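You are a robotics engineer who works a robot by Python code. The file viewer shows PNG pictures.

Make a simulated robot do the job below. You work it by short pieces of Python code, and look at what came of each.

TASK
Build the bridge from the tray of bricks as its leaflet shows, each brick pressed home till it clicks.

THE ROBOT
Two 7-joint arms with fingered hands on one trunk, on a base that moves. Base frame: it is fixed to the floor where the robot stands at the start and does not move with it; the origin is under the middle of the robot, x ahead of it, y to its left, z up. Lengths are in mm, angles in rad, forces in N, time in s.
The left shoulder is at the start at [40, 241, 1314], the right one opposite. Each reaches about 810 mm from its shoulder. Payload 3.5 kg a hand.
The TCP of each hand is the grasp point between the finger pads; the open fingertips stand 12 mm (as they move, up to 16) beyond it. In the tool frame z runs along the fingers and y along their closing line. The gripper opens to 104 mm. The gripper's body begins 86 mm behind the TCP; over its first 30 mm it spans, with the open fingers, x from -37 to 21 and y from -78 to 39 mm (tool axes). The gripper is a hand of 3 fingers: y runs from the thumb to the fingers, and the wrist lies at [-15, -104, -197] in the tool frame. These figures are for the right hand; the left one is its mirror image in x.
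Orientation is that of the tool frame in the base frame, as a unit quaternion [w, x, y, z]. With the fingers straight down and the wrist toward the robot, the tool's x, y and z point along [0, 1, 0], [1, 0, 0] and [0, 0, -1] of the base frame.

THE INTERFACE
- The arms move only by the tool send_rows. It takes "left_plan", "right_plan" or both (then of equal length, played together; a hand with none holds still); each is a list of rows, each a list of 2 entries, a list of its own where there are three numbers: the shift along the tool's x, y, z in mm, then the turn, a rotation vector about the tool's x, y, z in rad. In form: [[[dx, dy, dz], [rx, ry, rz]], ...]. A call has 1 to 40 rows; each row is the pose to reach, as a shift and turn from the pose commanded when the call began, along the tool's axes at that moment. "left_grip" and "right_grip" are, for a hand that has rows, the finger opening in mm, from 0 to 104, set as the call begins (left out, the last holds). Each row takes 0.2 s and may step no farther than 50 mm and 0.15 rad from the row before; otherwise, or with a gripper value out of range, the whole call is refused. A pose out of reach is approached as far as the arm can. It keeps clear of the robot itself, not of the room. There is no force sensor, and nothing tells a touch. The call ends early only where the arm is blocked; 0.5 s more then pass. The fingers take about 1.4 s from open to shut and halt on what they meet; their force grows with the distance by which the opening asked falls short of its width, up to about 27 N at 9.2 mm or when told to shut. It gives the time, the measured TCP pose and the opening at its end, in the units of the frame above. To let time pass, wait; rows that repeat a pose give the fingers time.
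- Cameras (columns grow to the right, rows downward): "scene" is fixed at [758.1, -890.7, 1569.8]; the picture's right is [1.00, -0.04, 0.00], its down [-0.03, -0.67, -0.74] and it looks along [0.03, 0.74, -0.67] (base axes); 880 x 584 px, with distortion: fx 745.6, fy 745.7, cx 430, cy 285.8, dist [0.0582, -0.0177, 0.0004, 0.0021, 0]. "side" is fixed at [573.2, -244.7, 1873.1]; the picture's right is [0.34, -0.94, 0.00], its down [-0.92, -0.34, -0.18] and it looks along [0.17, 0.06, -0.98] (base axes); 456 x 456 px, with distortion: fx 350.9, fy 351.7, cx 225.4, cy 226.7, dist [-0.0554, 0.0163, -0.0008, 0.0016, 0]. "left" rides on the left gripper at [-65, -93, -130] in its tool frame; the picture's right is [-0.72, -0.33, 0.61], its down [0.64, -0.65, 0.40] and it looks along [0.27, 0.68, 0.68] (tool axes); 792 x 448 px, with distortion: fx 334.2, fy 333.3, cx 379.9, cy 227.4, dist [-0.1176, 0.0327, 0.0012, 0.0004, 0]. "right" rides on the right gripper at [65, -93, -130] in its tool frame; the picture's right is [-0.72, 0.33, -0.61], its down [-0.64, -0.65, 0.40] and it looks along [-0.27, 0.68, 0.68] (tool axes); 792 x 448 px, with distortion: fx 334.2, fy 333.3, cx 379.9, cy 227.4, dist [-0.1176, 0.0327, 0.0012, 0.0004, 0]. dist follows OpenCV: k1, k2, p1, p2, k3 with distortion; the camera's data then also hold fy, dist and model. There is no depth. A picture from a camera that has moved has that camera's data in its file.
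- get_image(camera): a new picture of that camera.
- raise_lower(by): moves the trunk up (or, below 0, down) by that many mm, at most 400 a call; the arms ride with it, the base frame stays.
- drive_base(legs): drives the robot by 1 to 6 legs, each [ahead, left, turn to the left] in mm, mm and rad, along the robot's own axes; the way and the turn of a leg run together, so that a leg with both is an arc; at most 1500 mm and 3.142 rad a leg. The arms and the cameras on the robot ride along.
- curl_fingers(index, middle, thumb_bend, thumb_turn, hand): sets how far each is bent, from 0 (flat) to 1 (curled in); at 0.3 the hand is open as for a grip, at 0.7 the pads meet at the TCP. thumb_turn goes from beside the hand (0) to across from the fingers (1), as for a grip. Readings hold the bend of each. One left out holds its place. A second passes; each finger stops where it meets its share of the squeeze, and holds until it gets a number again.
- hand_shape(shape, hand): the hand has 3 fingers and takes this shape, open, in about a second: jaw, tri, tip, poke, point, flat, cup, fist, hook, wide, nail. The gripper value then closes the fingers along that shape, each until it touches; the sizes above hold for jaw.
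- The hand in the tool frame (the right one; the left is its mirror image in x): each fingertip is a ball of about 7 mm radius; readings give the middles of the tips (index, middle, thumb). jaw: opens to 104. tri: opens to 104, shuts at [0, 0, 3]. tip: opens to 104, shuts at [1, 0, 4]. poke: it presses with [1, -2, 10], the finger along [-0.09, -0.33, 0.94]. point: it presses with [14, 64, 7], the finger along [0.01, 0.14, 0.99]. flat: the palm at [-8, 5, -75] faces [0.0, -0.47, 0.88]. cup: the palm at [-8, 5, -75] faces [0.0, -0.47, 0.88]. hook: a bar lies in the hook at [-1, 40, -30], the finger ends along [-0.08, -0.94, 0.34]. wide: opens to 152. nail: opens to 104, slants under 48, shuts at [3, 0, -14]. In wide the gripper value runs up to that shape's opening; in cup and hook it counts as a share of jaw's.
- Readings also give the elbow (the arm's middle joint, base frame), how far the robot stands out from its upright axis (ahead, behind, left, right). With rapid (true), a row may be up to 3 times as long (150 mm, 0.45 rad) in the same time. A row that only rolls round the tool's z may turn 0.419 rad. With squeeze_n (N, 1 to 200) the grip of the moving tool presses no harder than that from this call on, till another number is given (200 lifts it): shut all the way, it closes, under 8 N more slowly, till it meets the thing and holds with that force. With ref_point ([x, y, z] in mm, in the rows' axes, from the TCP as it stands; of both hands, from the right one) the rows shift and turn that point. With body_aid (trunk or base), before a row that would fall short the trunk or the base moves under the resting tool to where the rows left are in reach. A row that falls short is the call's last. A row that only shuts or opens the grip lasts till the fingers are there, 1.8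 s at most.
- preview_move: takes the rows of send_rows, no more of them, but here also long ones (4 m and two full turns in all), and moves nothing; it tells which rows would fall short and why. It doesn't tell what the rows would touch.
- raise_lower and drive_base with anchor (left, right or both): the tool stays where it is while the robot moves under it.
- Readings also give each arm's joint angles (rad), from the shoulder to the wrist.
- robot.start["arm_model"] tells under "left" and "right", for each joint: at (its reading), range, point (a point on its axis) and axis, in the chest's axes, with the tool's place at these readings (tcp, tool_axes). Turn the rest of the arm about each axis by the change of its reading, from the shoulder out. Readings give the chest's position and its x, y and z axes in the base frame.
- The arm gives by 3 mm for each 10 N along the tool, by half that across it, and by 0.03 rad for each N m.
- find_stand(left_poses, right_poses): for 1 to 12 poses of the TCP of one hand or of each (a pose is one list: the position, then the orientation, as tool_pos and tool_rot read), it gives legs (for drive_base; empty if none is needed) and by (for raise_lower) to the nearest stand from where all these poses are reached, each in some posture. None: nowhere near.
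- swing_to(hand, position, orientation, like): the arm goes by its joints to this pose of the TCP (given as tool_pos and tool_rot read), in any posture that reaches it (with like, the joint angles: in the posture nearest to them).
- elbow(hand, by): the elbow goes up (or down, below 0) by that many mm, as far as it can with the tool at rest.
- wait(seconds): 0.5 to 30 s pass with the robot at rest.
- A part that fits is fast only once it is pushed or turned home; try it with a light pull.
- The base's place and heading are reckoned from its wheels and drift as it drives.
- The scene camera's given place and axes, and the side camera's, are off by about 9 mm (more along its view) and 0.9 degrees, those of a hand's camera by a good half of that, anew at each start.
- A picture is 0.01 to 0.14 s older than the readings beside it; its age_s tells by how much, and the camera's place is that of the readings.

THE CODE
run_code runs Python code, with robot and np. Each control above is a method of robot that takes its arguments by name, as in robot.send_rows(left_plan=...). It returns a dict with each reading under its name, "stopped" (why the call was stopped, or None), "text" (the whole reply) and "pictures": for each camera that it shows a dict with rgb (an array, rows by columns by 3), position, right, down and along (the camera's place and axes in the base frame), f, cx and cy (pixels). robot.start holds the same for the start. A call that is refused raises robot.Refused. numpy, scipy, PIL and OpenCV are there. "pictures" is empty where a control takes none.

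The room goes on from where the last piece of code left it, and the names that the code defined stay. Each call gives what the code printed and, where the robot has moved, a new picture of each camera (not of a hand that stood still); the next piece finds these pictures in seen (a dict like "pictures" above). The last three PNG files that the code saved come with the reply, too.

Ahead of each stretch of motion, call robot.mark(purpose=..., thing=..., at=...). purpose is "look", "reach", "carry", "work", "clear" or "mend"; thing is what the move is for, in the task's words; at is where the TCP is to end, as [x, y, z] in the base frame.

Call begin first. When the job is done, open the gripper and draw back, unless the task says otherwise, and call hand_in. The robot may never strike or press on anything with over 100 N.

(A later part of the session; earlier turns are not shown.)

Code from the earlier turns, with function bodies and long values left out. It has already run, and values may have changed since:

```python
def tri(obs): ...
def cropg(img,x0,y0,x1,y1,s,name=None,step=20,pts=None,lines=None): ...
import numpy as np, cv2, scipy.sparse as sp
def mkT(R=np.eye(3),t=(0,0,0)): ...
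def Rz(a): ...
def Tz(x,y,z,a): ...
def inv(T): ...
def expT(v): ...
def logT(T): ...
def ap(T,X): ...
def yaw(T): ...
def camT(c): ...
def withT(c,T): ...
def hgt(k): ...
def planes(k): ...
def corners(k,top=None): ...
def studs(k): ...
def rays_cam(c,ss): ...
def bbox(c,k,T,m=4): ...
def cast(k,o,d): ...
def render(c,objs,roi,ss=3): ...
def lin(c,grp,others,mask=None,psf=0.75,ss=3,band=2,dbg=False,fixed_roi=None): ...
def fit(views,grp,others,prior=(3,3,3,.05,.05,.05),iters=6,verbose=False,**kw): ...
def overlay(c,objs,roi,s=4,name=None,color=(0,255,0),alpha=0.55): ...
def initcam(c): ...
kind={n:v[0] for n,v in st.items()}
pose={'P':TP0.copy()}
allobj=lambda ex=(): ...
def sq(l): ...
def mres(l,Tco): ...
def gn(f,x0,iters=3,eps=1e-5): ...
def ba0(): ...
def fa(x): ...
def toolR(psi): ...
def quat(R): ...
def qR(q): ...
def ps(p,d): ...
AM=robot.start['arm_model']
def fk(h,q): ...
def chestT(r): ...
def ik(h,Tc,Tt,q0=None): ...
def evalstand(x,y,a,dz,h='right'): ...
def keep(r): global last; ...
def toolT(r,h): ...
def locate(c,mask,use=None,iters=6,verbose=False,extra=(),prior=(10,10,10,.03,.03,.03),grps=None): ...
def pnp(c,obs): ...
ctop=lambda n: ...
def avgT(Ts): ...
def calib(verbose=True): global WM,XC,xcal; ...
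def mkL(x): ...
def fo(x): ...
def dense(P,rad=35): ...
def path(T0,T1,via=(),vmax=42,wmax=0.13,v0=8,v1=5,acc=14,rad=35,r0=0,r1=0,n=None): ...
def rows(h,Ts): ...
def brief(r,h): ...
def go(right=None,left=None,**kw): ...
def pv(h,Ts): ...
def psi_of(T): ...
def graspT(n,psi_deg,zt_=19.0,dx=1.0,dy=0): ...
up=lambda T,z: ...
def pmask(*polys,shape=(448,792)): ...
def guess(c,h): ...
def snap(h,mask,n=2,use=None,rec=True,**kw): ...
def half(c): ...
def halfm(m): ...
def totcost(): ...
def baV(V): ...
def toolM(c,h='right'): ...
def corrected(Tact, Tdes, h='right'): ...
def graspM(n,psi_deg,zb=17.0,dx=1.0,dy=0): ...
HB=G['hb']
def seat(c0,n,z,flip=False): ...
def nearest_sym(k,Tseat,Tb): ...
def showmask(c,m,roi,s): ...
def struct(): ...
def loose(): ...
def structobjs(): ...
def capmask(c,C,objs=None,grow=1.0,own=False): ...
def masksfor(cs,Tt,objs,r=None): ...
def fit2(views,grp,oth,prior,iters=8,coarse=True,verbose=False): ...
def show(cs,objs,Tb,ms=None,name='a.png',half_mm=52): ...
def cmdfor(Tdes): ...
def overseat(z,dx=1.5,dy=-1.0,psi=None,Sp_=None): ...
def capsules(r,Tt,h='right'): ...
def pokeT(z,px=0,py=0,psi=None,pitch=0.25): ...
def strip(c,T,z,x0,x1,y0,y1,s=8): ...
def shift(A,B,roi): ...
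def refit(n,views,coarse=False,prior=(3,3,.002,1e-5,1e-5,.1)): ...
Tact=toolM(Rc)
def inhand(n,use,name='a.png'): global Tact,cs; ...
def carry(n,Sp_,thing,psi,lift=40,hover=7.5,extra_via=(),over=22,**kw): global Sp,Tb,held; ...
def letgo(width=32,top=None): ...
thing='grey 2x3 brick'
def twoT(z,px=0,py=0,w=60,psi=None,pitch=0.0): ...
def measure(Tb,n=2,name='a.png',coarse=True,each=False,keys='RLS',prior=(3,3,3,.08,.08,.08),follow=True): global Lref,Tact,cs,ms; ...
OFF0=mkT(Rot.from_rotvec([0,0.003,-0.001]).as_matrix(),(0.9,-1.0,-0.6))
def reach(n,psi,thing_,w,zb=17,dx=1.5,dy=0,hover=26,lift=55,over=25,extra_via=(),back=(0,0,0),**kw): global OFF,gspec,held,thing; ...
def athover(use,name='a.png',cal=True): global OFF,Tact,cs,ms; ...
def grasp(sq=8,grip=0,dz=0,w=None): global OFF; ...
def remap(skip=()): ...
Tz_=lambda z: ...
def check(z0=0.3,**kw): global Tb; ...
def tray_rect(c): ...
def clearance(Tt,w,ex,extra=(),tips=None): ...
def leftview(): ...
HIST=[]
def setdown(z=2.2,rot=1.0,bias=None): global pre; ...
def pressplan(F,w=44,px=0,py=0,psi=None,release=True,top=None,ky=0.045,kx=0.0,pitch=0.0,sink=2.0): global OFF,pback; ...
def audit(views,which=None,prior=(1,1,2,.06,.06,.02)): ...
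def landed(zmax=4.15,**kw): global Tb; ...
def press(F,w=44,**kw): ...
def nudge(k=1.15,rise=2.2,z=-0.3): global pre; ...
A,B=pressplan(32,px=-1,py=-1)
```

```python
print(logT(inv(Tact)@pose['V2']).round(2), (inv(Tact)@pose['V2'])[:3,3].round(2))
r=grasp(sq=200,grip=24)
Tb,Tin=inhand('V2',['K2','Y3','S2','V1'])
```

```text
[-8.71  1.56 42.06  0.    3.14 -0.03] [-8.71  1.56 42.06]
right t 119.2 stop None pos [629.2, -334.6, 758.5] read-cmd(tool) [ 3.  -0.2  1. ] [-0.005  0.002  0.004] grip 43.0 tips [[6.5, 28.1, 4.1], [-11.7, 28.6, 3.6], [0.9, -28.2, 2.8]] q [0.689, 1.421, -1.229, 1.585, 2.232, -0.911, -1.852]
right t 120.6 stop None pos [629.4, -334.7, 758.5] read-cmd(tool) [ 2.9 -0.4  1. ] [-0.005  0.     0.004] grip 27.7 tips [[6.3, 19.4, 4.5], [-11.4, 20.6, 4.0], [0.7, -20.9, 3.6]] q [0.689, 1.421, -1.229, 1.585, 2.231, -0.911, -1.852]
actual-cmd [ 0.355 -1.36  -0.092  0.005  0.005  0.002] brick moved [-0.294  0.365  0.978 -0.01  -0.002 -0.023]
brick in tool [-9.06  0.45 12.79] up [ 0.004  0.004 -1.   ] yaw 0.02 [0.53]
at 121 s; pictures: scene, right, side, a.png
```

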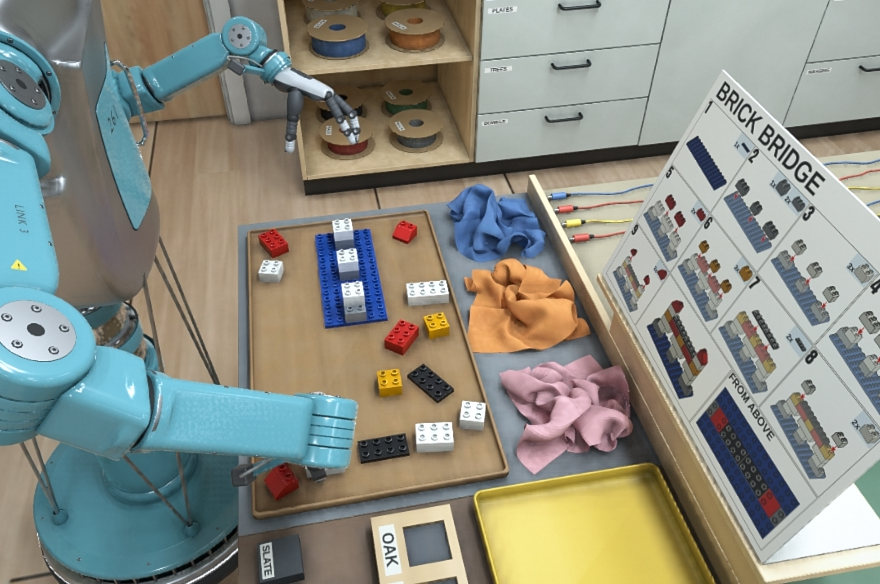

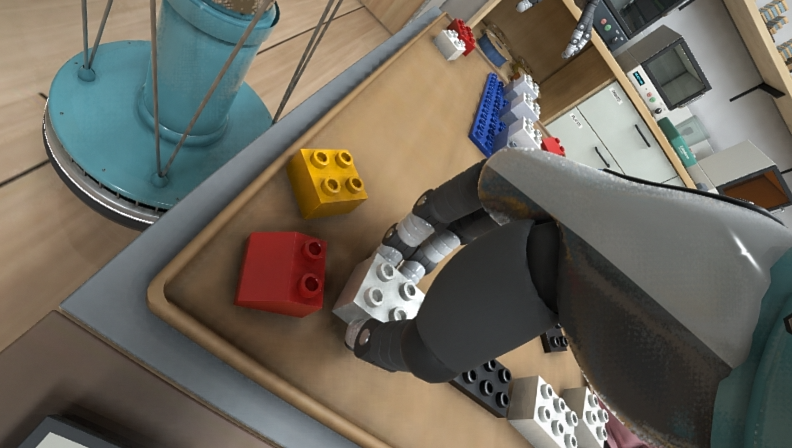

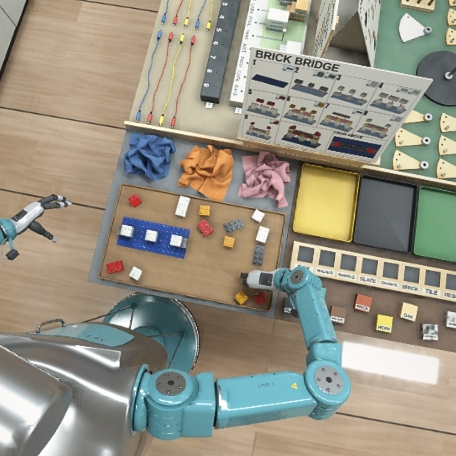

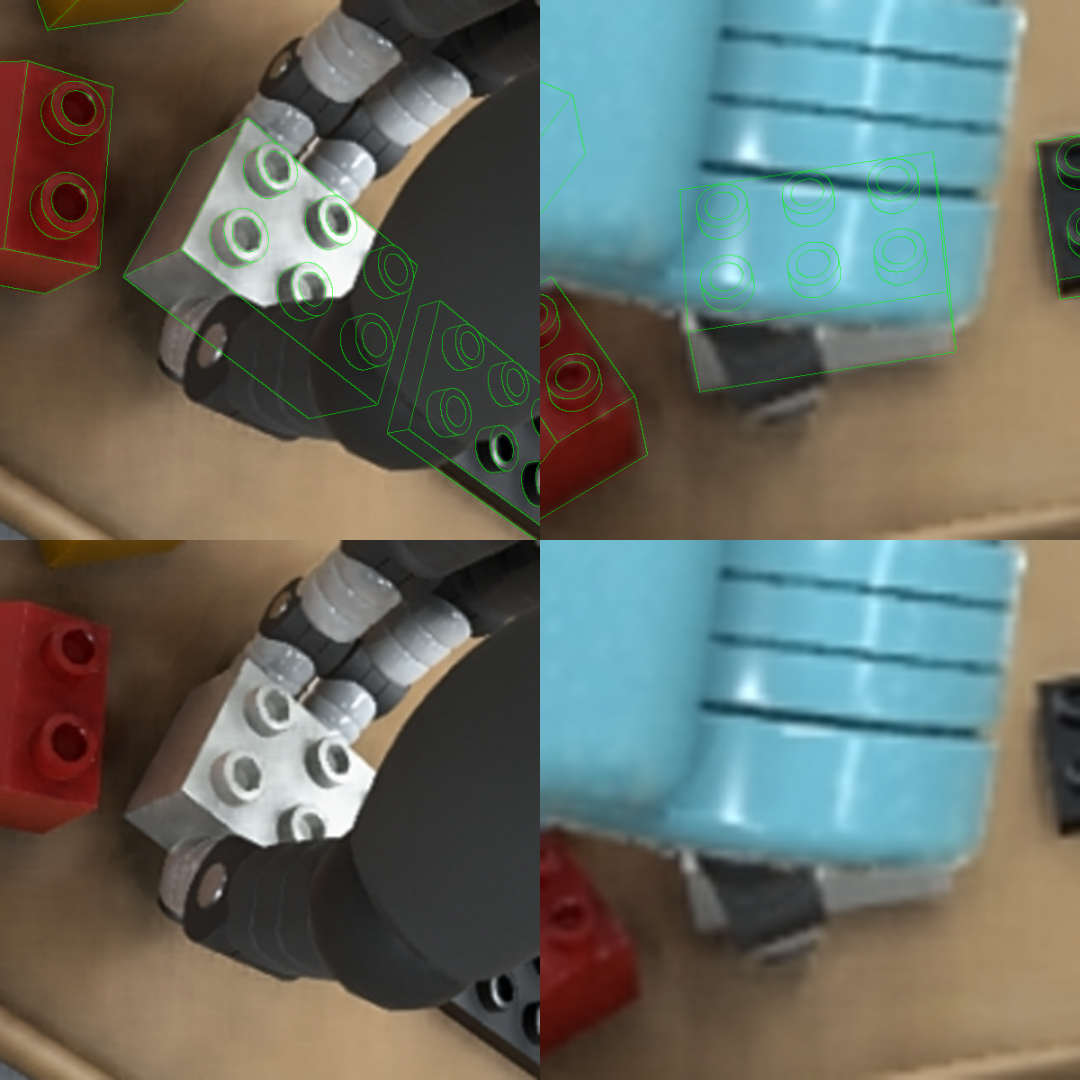

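```python
OFF=mkT(OFF0[:3,:3],(0.9,-2.4,-0.2))
r=carry('V2',seat(10,3,2*HB),thing,8,lift=85,hover=8,over=34,v1=3)
Tb=measure(Tb)
for h in HIST: print(h[0],h[1][:3].round(2),(h[2]-h[1]).round(3))
```

```text
psi 10.4 rows 17
right t 125.3 stop None pos [635.5, 106.4, 812.5] read-cmd(tool) [ 1.1 -2.3 -0.9] [ 0.003  0.004 -0.001] grip 27.1 tips [[5.7, 20.6, 4.1], [-11.4, 20.6, 4.0], [-0.3, -22.1, 4.0]] q [0.806, 0.176, -1.272, 1.859, 0.061, -1.717, 1.323]
plate moved [ 0.02 -0.07] -0.0007 cost 0.42
actual-cmd (tool) [ 0.18 -2.36 -0.13] [ 0.003   0.0061 -0.0009]
brick vs seat [ 0.54 -0.75  6.66] [-0.017  0.025 -0.009] sd [0.08 0.08 0.05] cost [0.58, 0.78, 0.76]
brick in tool [-8.89 -0.2  14.03] up [-0.019  0.017 -1.   ] yaw 0.03
W2 [ 0.99 -2.81  1.12] [-0.128  1.011 -0.611 -0.005 -0.    -0.   ]
W5 [-0.35 -2.81  0.14] [ 0.133  0.995 -0.303 -0.004  0.001 -0.001]
W5 [ 0.47 -2.19  1.09] [-0.109  0.607 -1.952 -0.003 -0.    -0.002]
W4 [ 1.02 -2.4  -0.64] [-0.423 -0.033 -2.312 -0.002 -0.002  0.002]
W4 [ 0.6  -2.43 -2.96] [ 0.221  0.138  1.02  -0.001 -0.    -0.003]
at 125 s; pictures: scene, right, side, a.png
```

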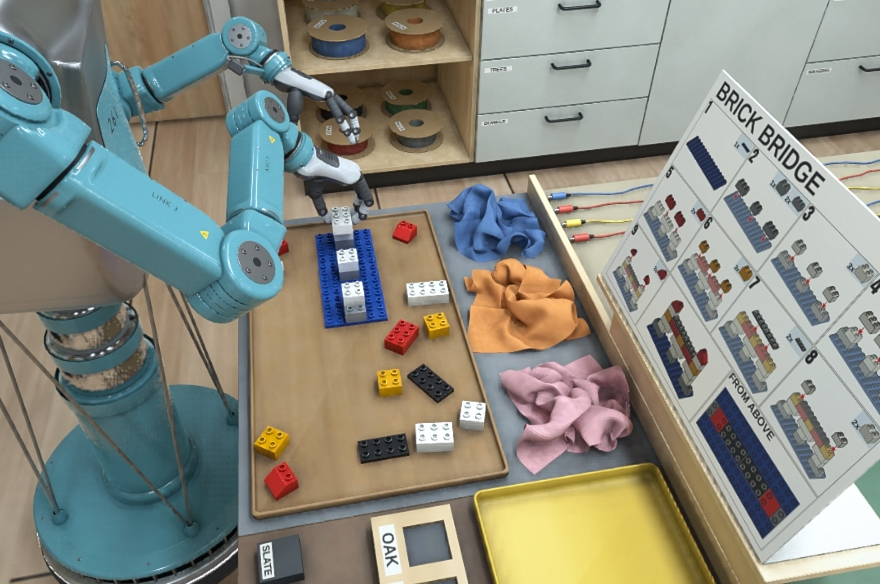

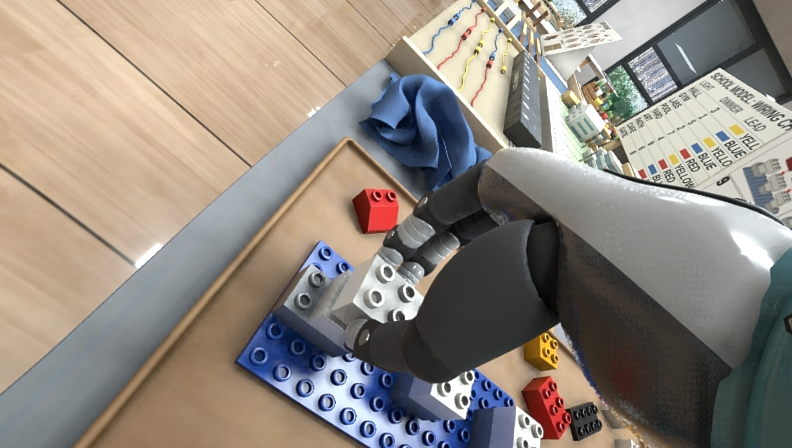

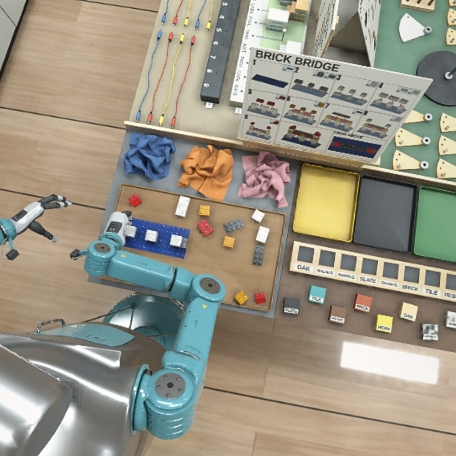

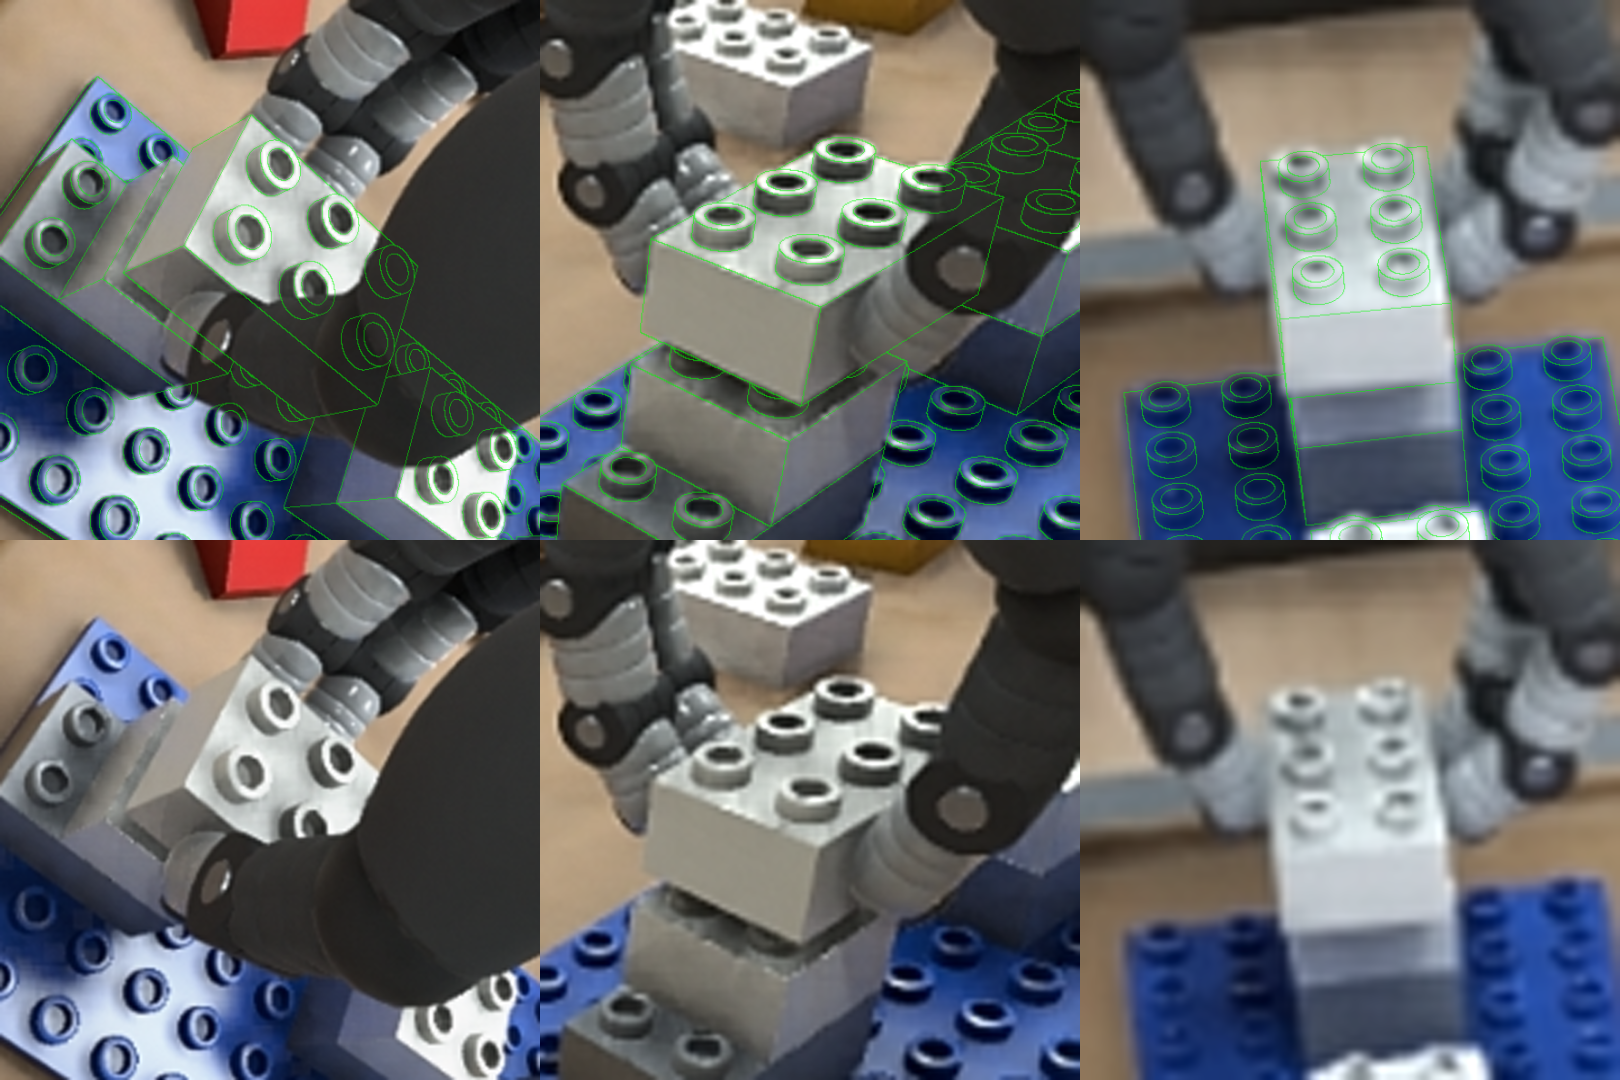

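```python
r=setdown(z=0.3,bias=(0.25,0.15,0)); print(landed())
```

```text
bias [0.25 0.15 0.  ]
right t 126.3 stop None pos [635.8, 108.7, 807.1] read-cmd(tool) [ 2.7 -1.9 -2.1] [ 0.002  0.003 -0.001] grip 26.8 tips [[5.7, 20.6, 4.1], [-11.4, 20.6, 4.0], [-0.3, -22.1, 4.0]] q [0.808, 0.164, -1.295, 1.834, 0.035, -1.716, 1.318]
plate moved [0.1  0.06] 0.0009 cost 0.42
actual-cmd (tool) [ 0.44 -1.64 -2.07] [ 0.0013  0.0056 -0.0002]
brick vs seat [0.31 0.47 2.84] [-0.005 -0.001  0.003] sd [0.07 0.08 0.05] cost [0.56, 0.81, 0.66]
brick in tool [-9.12 -0.42 13.4 ] up [-0.019  0.024 -1.   ] yaw 0.025
drift [ 0.264  0.722 -1.946 -0.002 -0.     0.001]
True
at 127 s; pictures: scene, right, side, a.png
```

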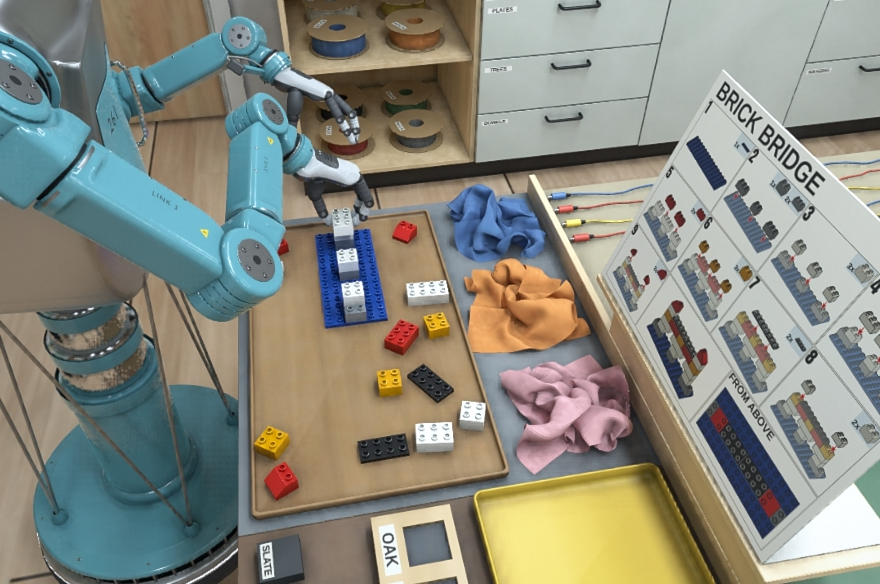

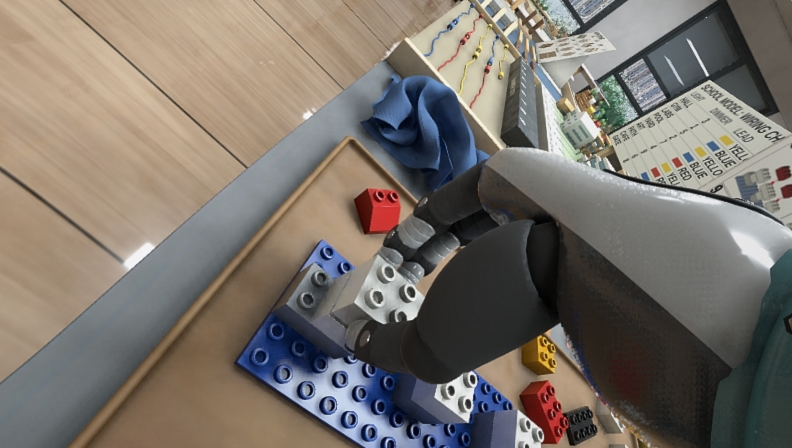

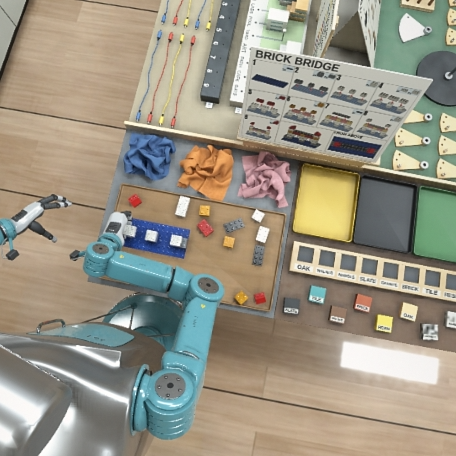

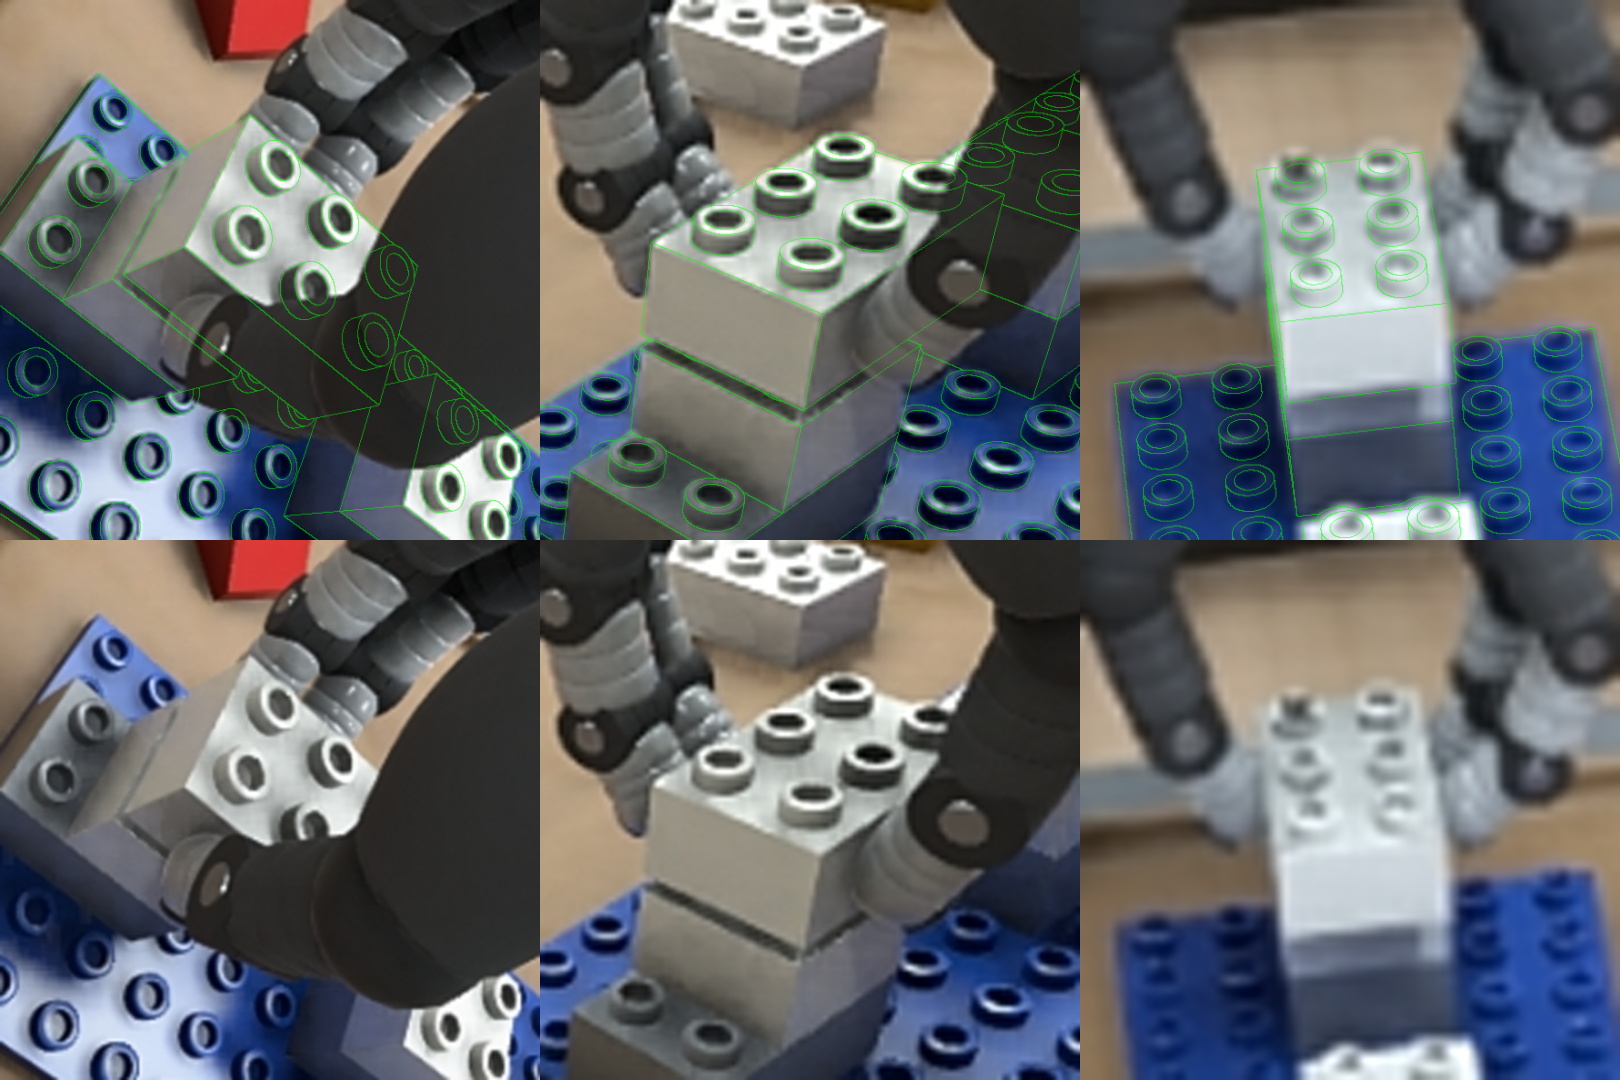

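```python
A,B=pressplan(33,px=8,py=-1)
r=go(A,right_grip=44,squeeze_n=200)
Tb=measure(Tb,coarse=False)
```

```text
right t 128.2 stop None pos [609.6, 104.5, 832.4] read-cmd(tool) [ 1.2  0.1 -2. ] [-0.001 -0.001  0.005] grip 44.1 tips [[5.8, 29.1, 4.3], [-11.7, 30.1, 4.3], [0.8, -29.3, 2.5]] q [0.784, 0.14, -1.278, 1.951, 0.024, -1.859, 1.34]
plate moved [0.98 0.79] 0.0068 cost 0.42
actual-cmd (tool) [ 0.76 -1.67 -1.3 ] [-0.0027  0.0013  0.004 ]
brick vs seat [0.2  0.18 3.1 ] [-0.    -0.003  0.002] sd [0.09 0.09 0.07] cost [0.94, 0.84, 0.71]
brick in tool [-10.    27.09  37.69] up [ 0.002  0.003 -1.   ] yaw -0.014
at 128 s; pictures: scene, right, side, a.png
```

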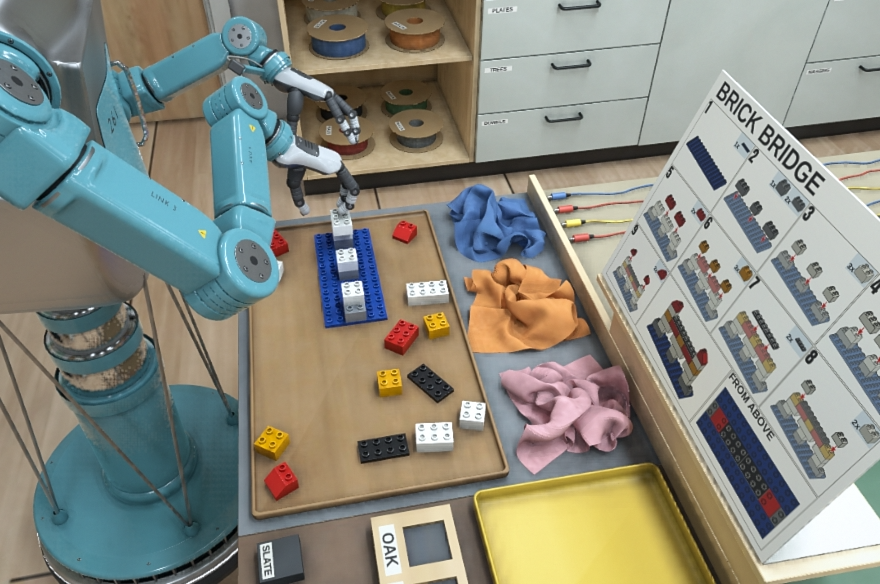

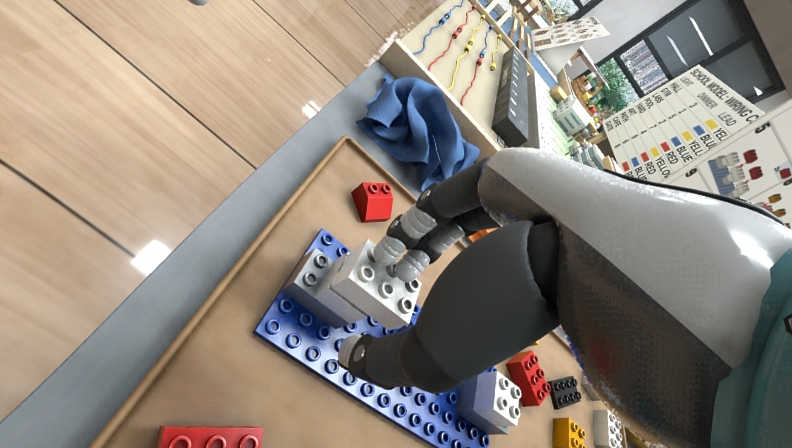

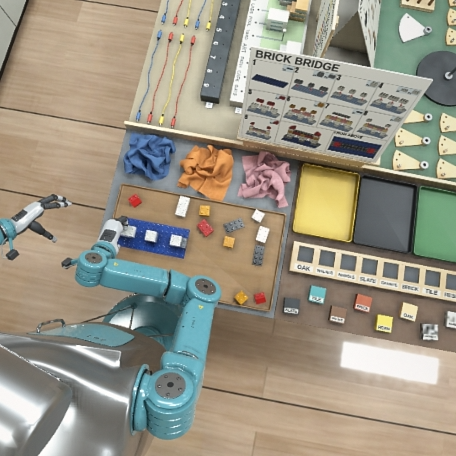

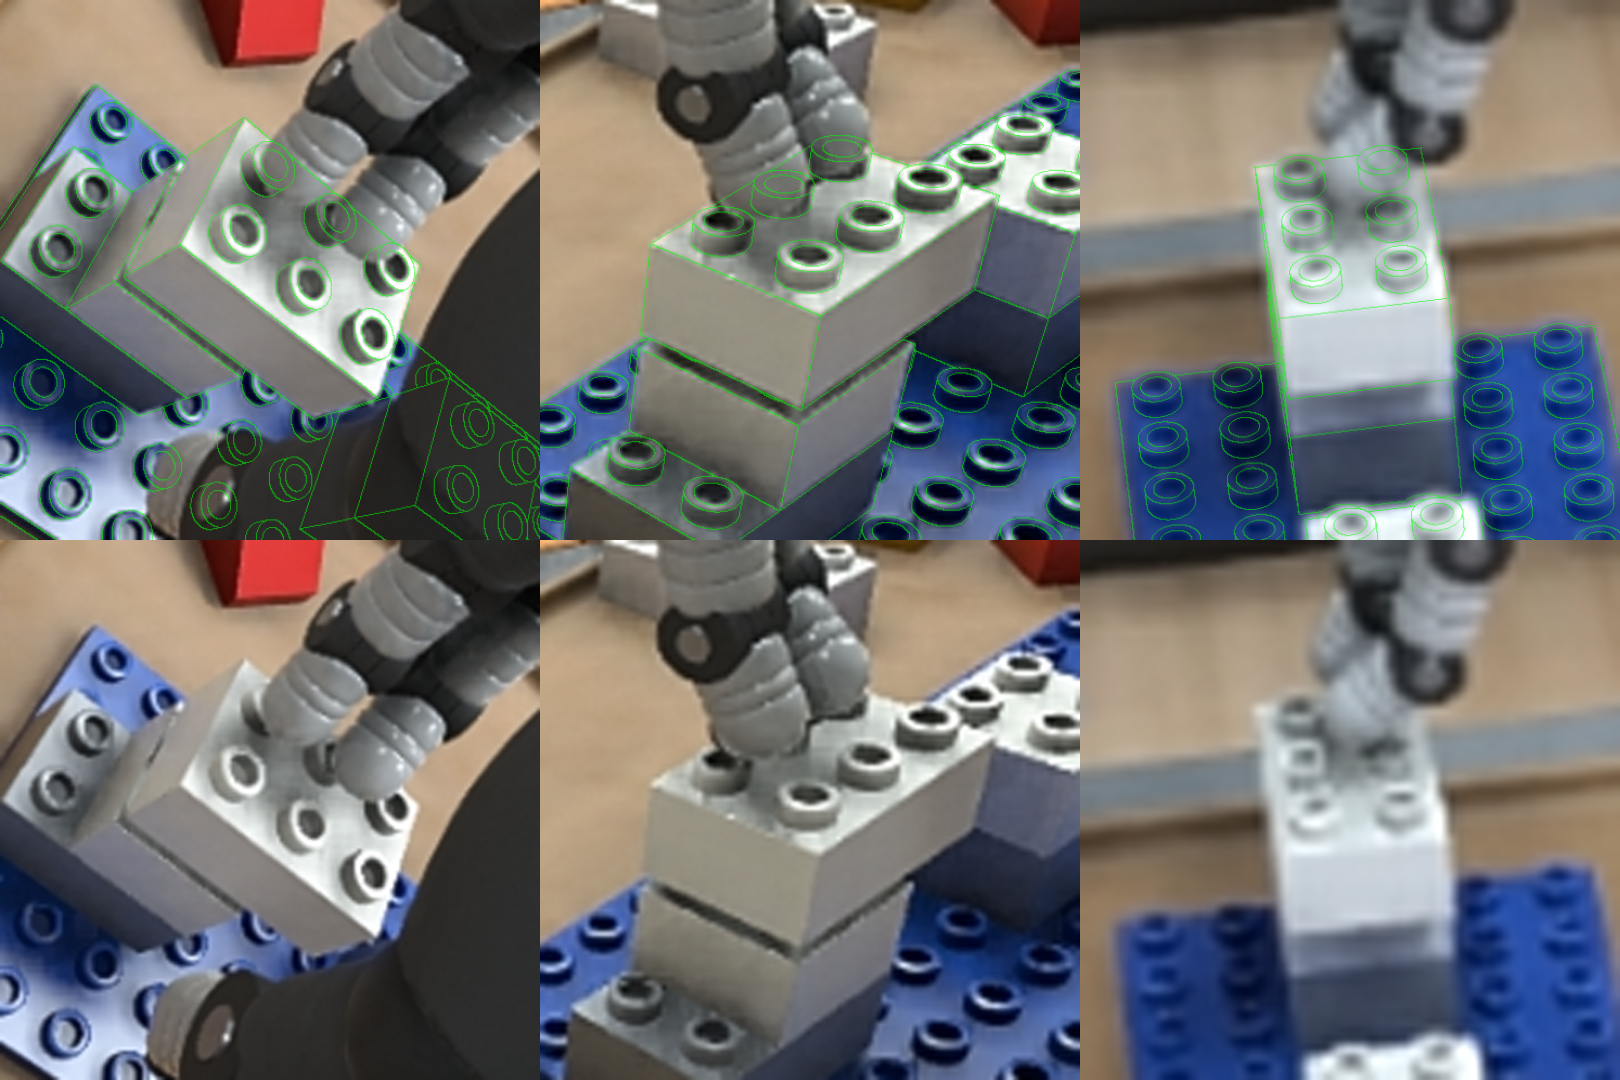

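```python
_,B=pressplan(33,px=8,py=-1,release=False)
r=go(B); check()
```

```text
right t 129.5 stop None pos [605.8, 106.5, 821.6] read-cmd(tool) [ 3.  -0.5 -9.7] [-0.025  0.004  0.002] grip 42.6 tips [[6.2, 26.5, 4.7], [-11.9, 27.1, 3.2], [0.8, -29.3, 2.5]] q [0.778, 0.152, -1.318, 1.937, -0.005, -1.819, 1.37]
plate moved [-0.04 -0.05] -0.0002 cost 0.41
actual-cmd (tool) [ 1.49 -0.6  -9.69] [-0.0291  0.0112  0.0028]
brick vs seat [ 0.35  0.37 -0.22] [ 0.001 -0.001  0.002] sd [0.08 0.07 0.06] cost [0.57, 0.53, 0.65]
brick in tool [-12.27  28.22  31.61] up [ 0.01   0.028 -1.   ] yaw -0.005
balls in plate axes [[18.2, 2.4, 27.0], [0.1, 1.9, 28.4]]
at 130 s; pictures: scene, right, side, a.png
```

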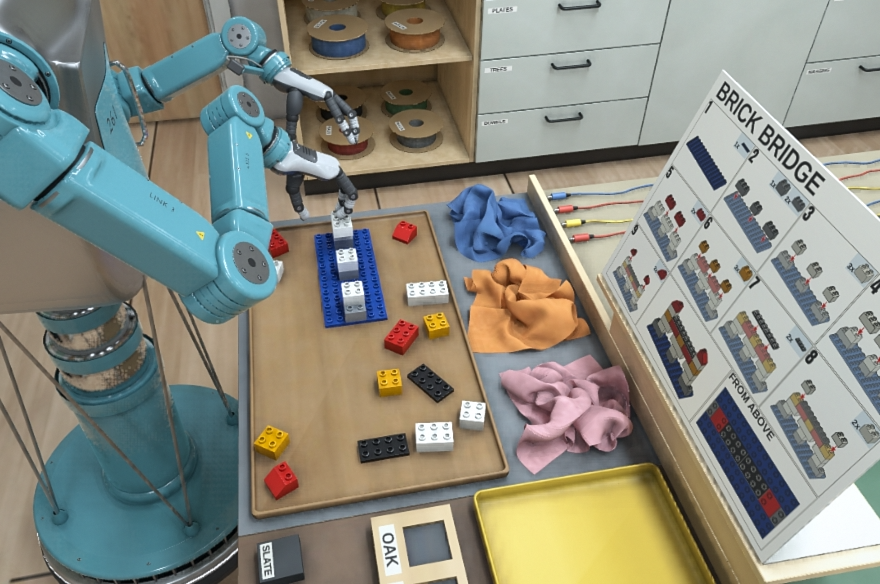

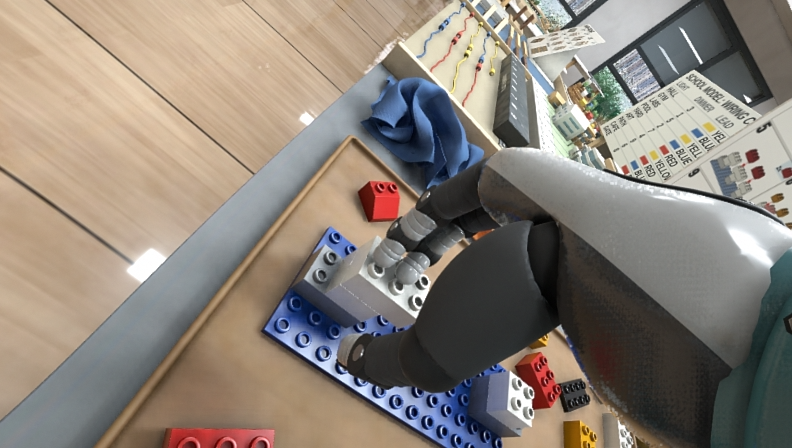

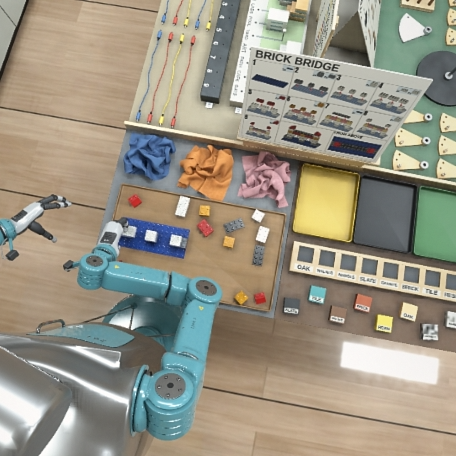

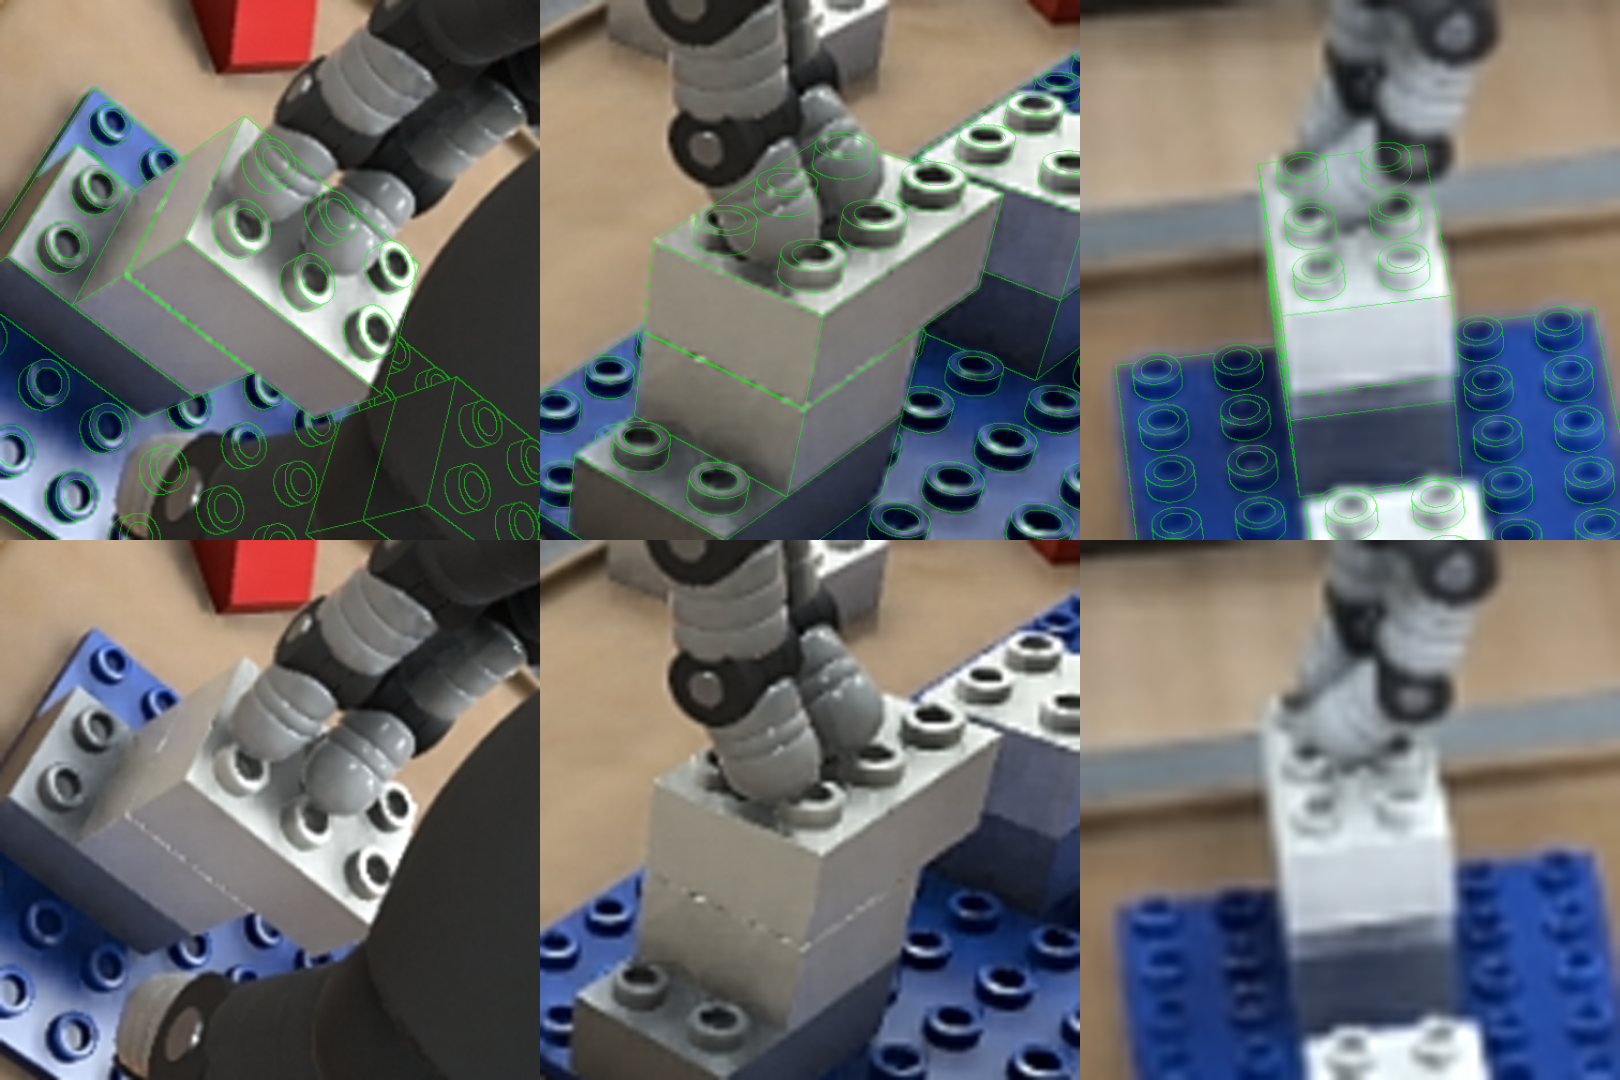

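```python
r=reach('V4',95,'white 2x4 brick',42,zb=15.8,dx=1.3,back=np.array(pback)*2,lift=50,over=58)
athover(['P','V4','S1','R2','Y1'])
```

```text
15 every row is in reach
right t 132.9 stop None pos [774.3, -25.6, 787.5] read-cmd(tool) [ 1.7 -0.3 -0. ] [0.001 0.003 0.003] grip 41.2 tips [[6.2, 27.6, 3.8], [-11.1, 28.2, 3.8], [-0.3, -29.0, 2.2]] q [1.058, 0.562, -1.121, 1.223, 1.593, -1.068, -1.054]
plate moved [-0.2  -0.31] -0.0041 0.32
{'V4': ([0.1, -0.4], np.float64(-0.012), [0.82]), 'Y3': ([-0.0, -0.6], np.float64(0.001), [0.28]), 'S2': ([-0.6, -0.7], np.float64(-0.017), [0.16])}
{'V4': ([-0.0, -0.0], np.float64(-0.0), [0.64, 0.81]), 'S1': ([0.0, -0.1], np.float64(0.0), [0.37]), 'R2': ([-0.0, -0.0], np.float64(-0.0), [0.55, 0.23]), 'Y1': ([-0.0, -0.0], np.float64(-0.0), [0.74, 0.36])}
actual-cmd [ 1.151 -0.991 -1.071  0.003  0.005  0.005]
at 133 s; pictures: scene, right, side, a.png
```

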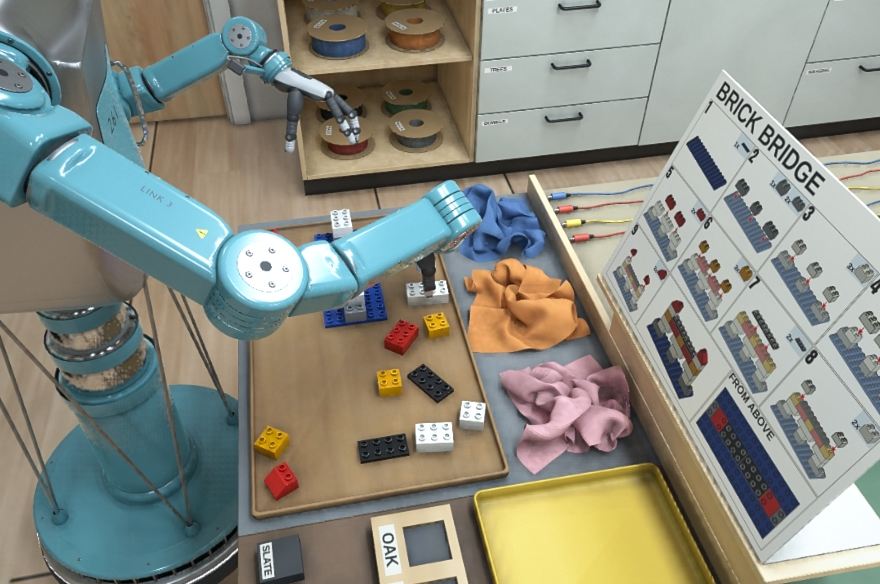

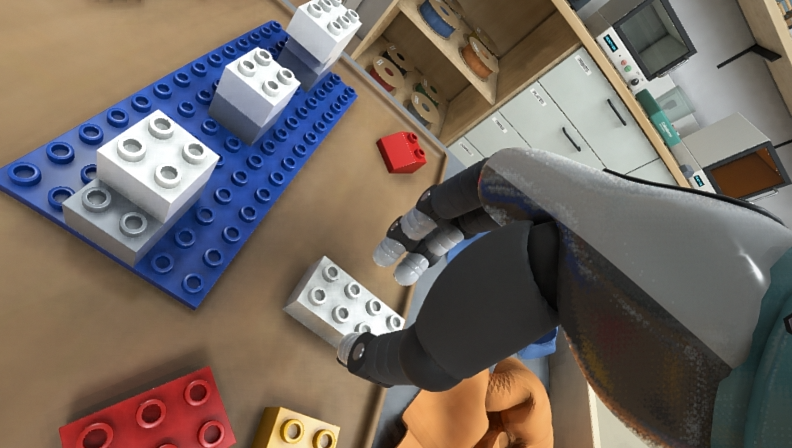

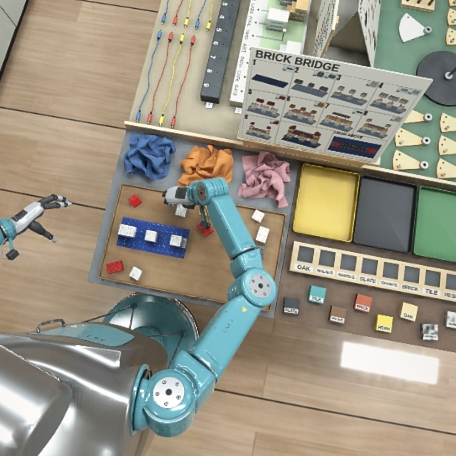

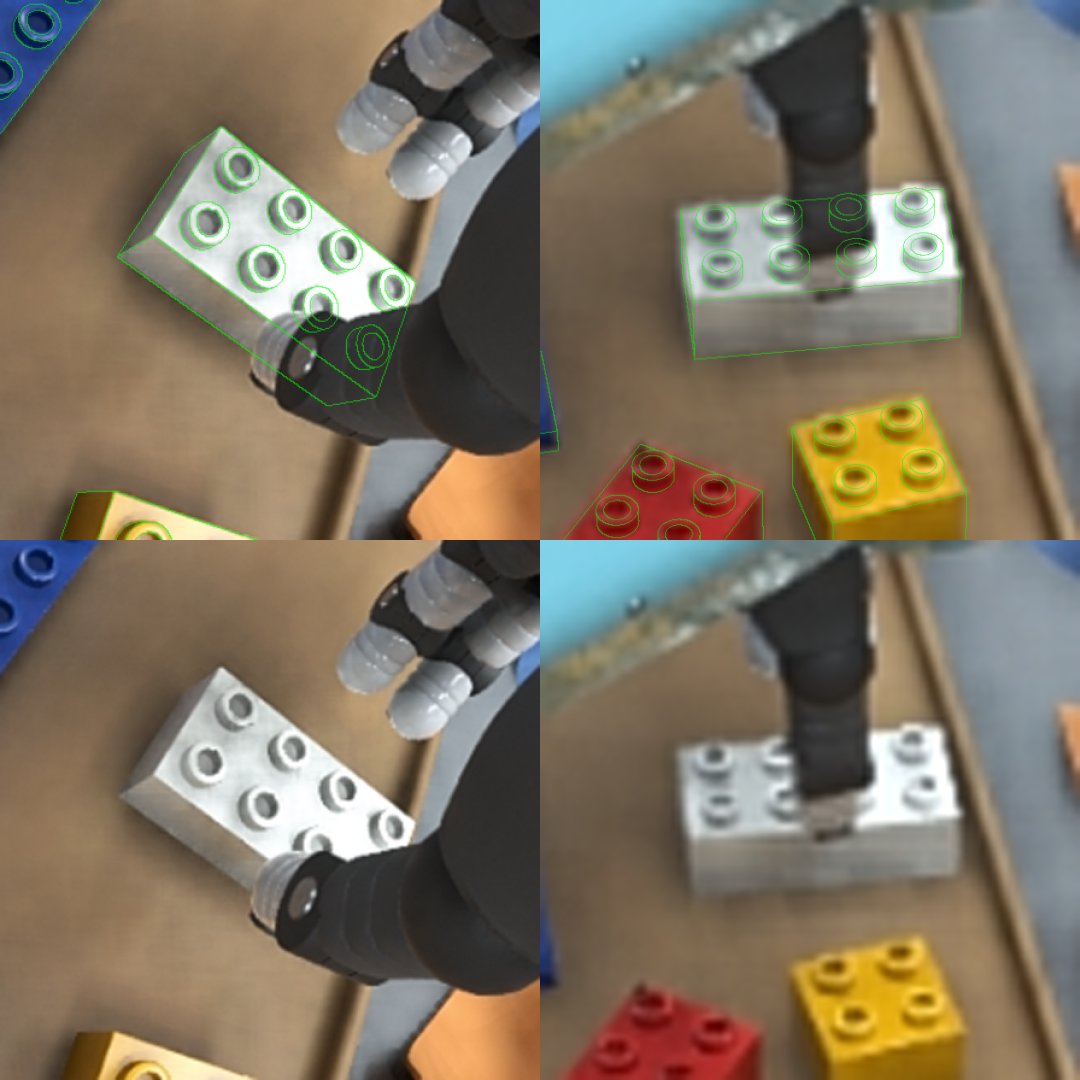

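```python
r=grasp(sq=200,grip=24)
Tb,Tin=inhand('V4',['P','S1','R2','Y1'])
```

```text
right t 133.9 stop None pos [775.5, -24.9, 761.5] read-cmd(tool) [ 0.9  0.7 -1.1] [ 0.003  0.001 -0.003] grip 41.2 tips [[6.2, 27.6, 3.8], [-11.1, 28.2, 3.8], [-0.3, -29.0, 2.2]] q [1.04, 0.529, -1.147, 1.14, 1.616, -1.025, -1.124]
right t 135.3 stop None pos [775.3, -25.2, 761.4] read-cmd(tool) [ 1.1  0.5 -1. ] [ 0.003  0.001 -0.003] grip 27.0 tips [[5.8, 20.8, 4.4], [-10.7, 19.8, 3.5], [0.3, -21.5, 2.9]] q [1.04, 0.529, -1.148, 1.141, 1.614, -1.025, -1.122]
actual-cmd [ 0.761 -1.01  -0.336  0.004  0.002 -0.001] brick moved [-0.026  0.046  0.535  0.003 -0.008 -0.005]
brick in tool [-0.57  0.13 13.93] up [ 0.007 -0.007 -1.   ] yaw 0.005 [0.73, 1.15]
at 135 s; pictures: scene, right, side, a.png
```

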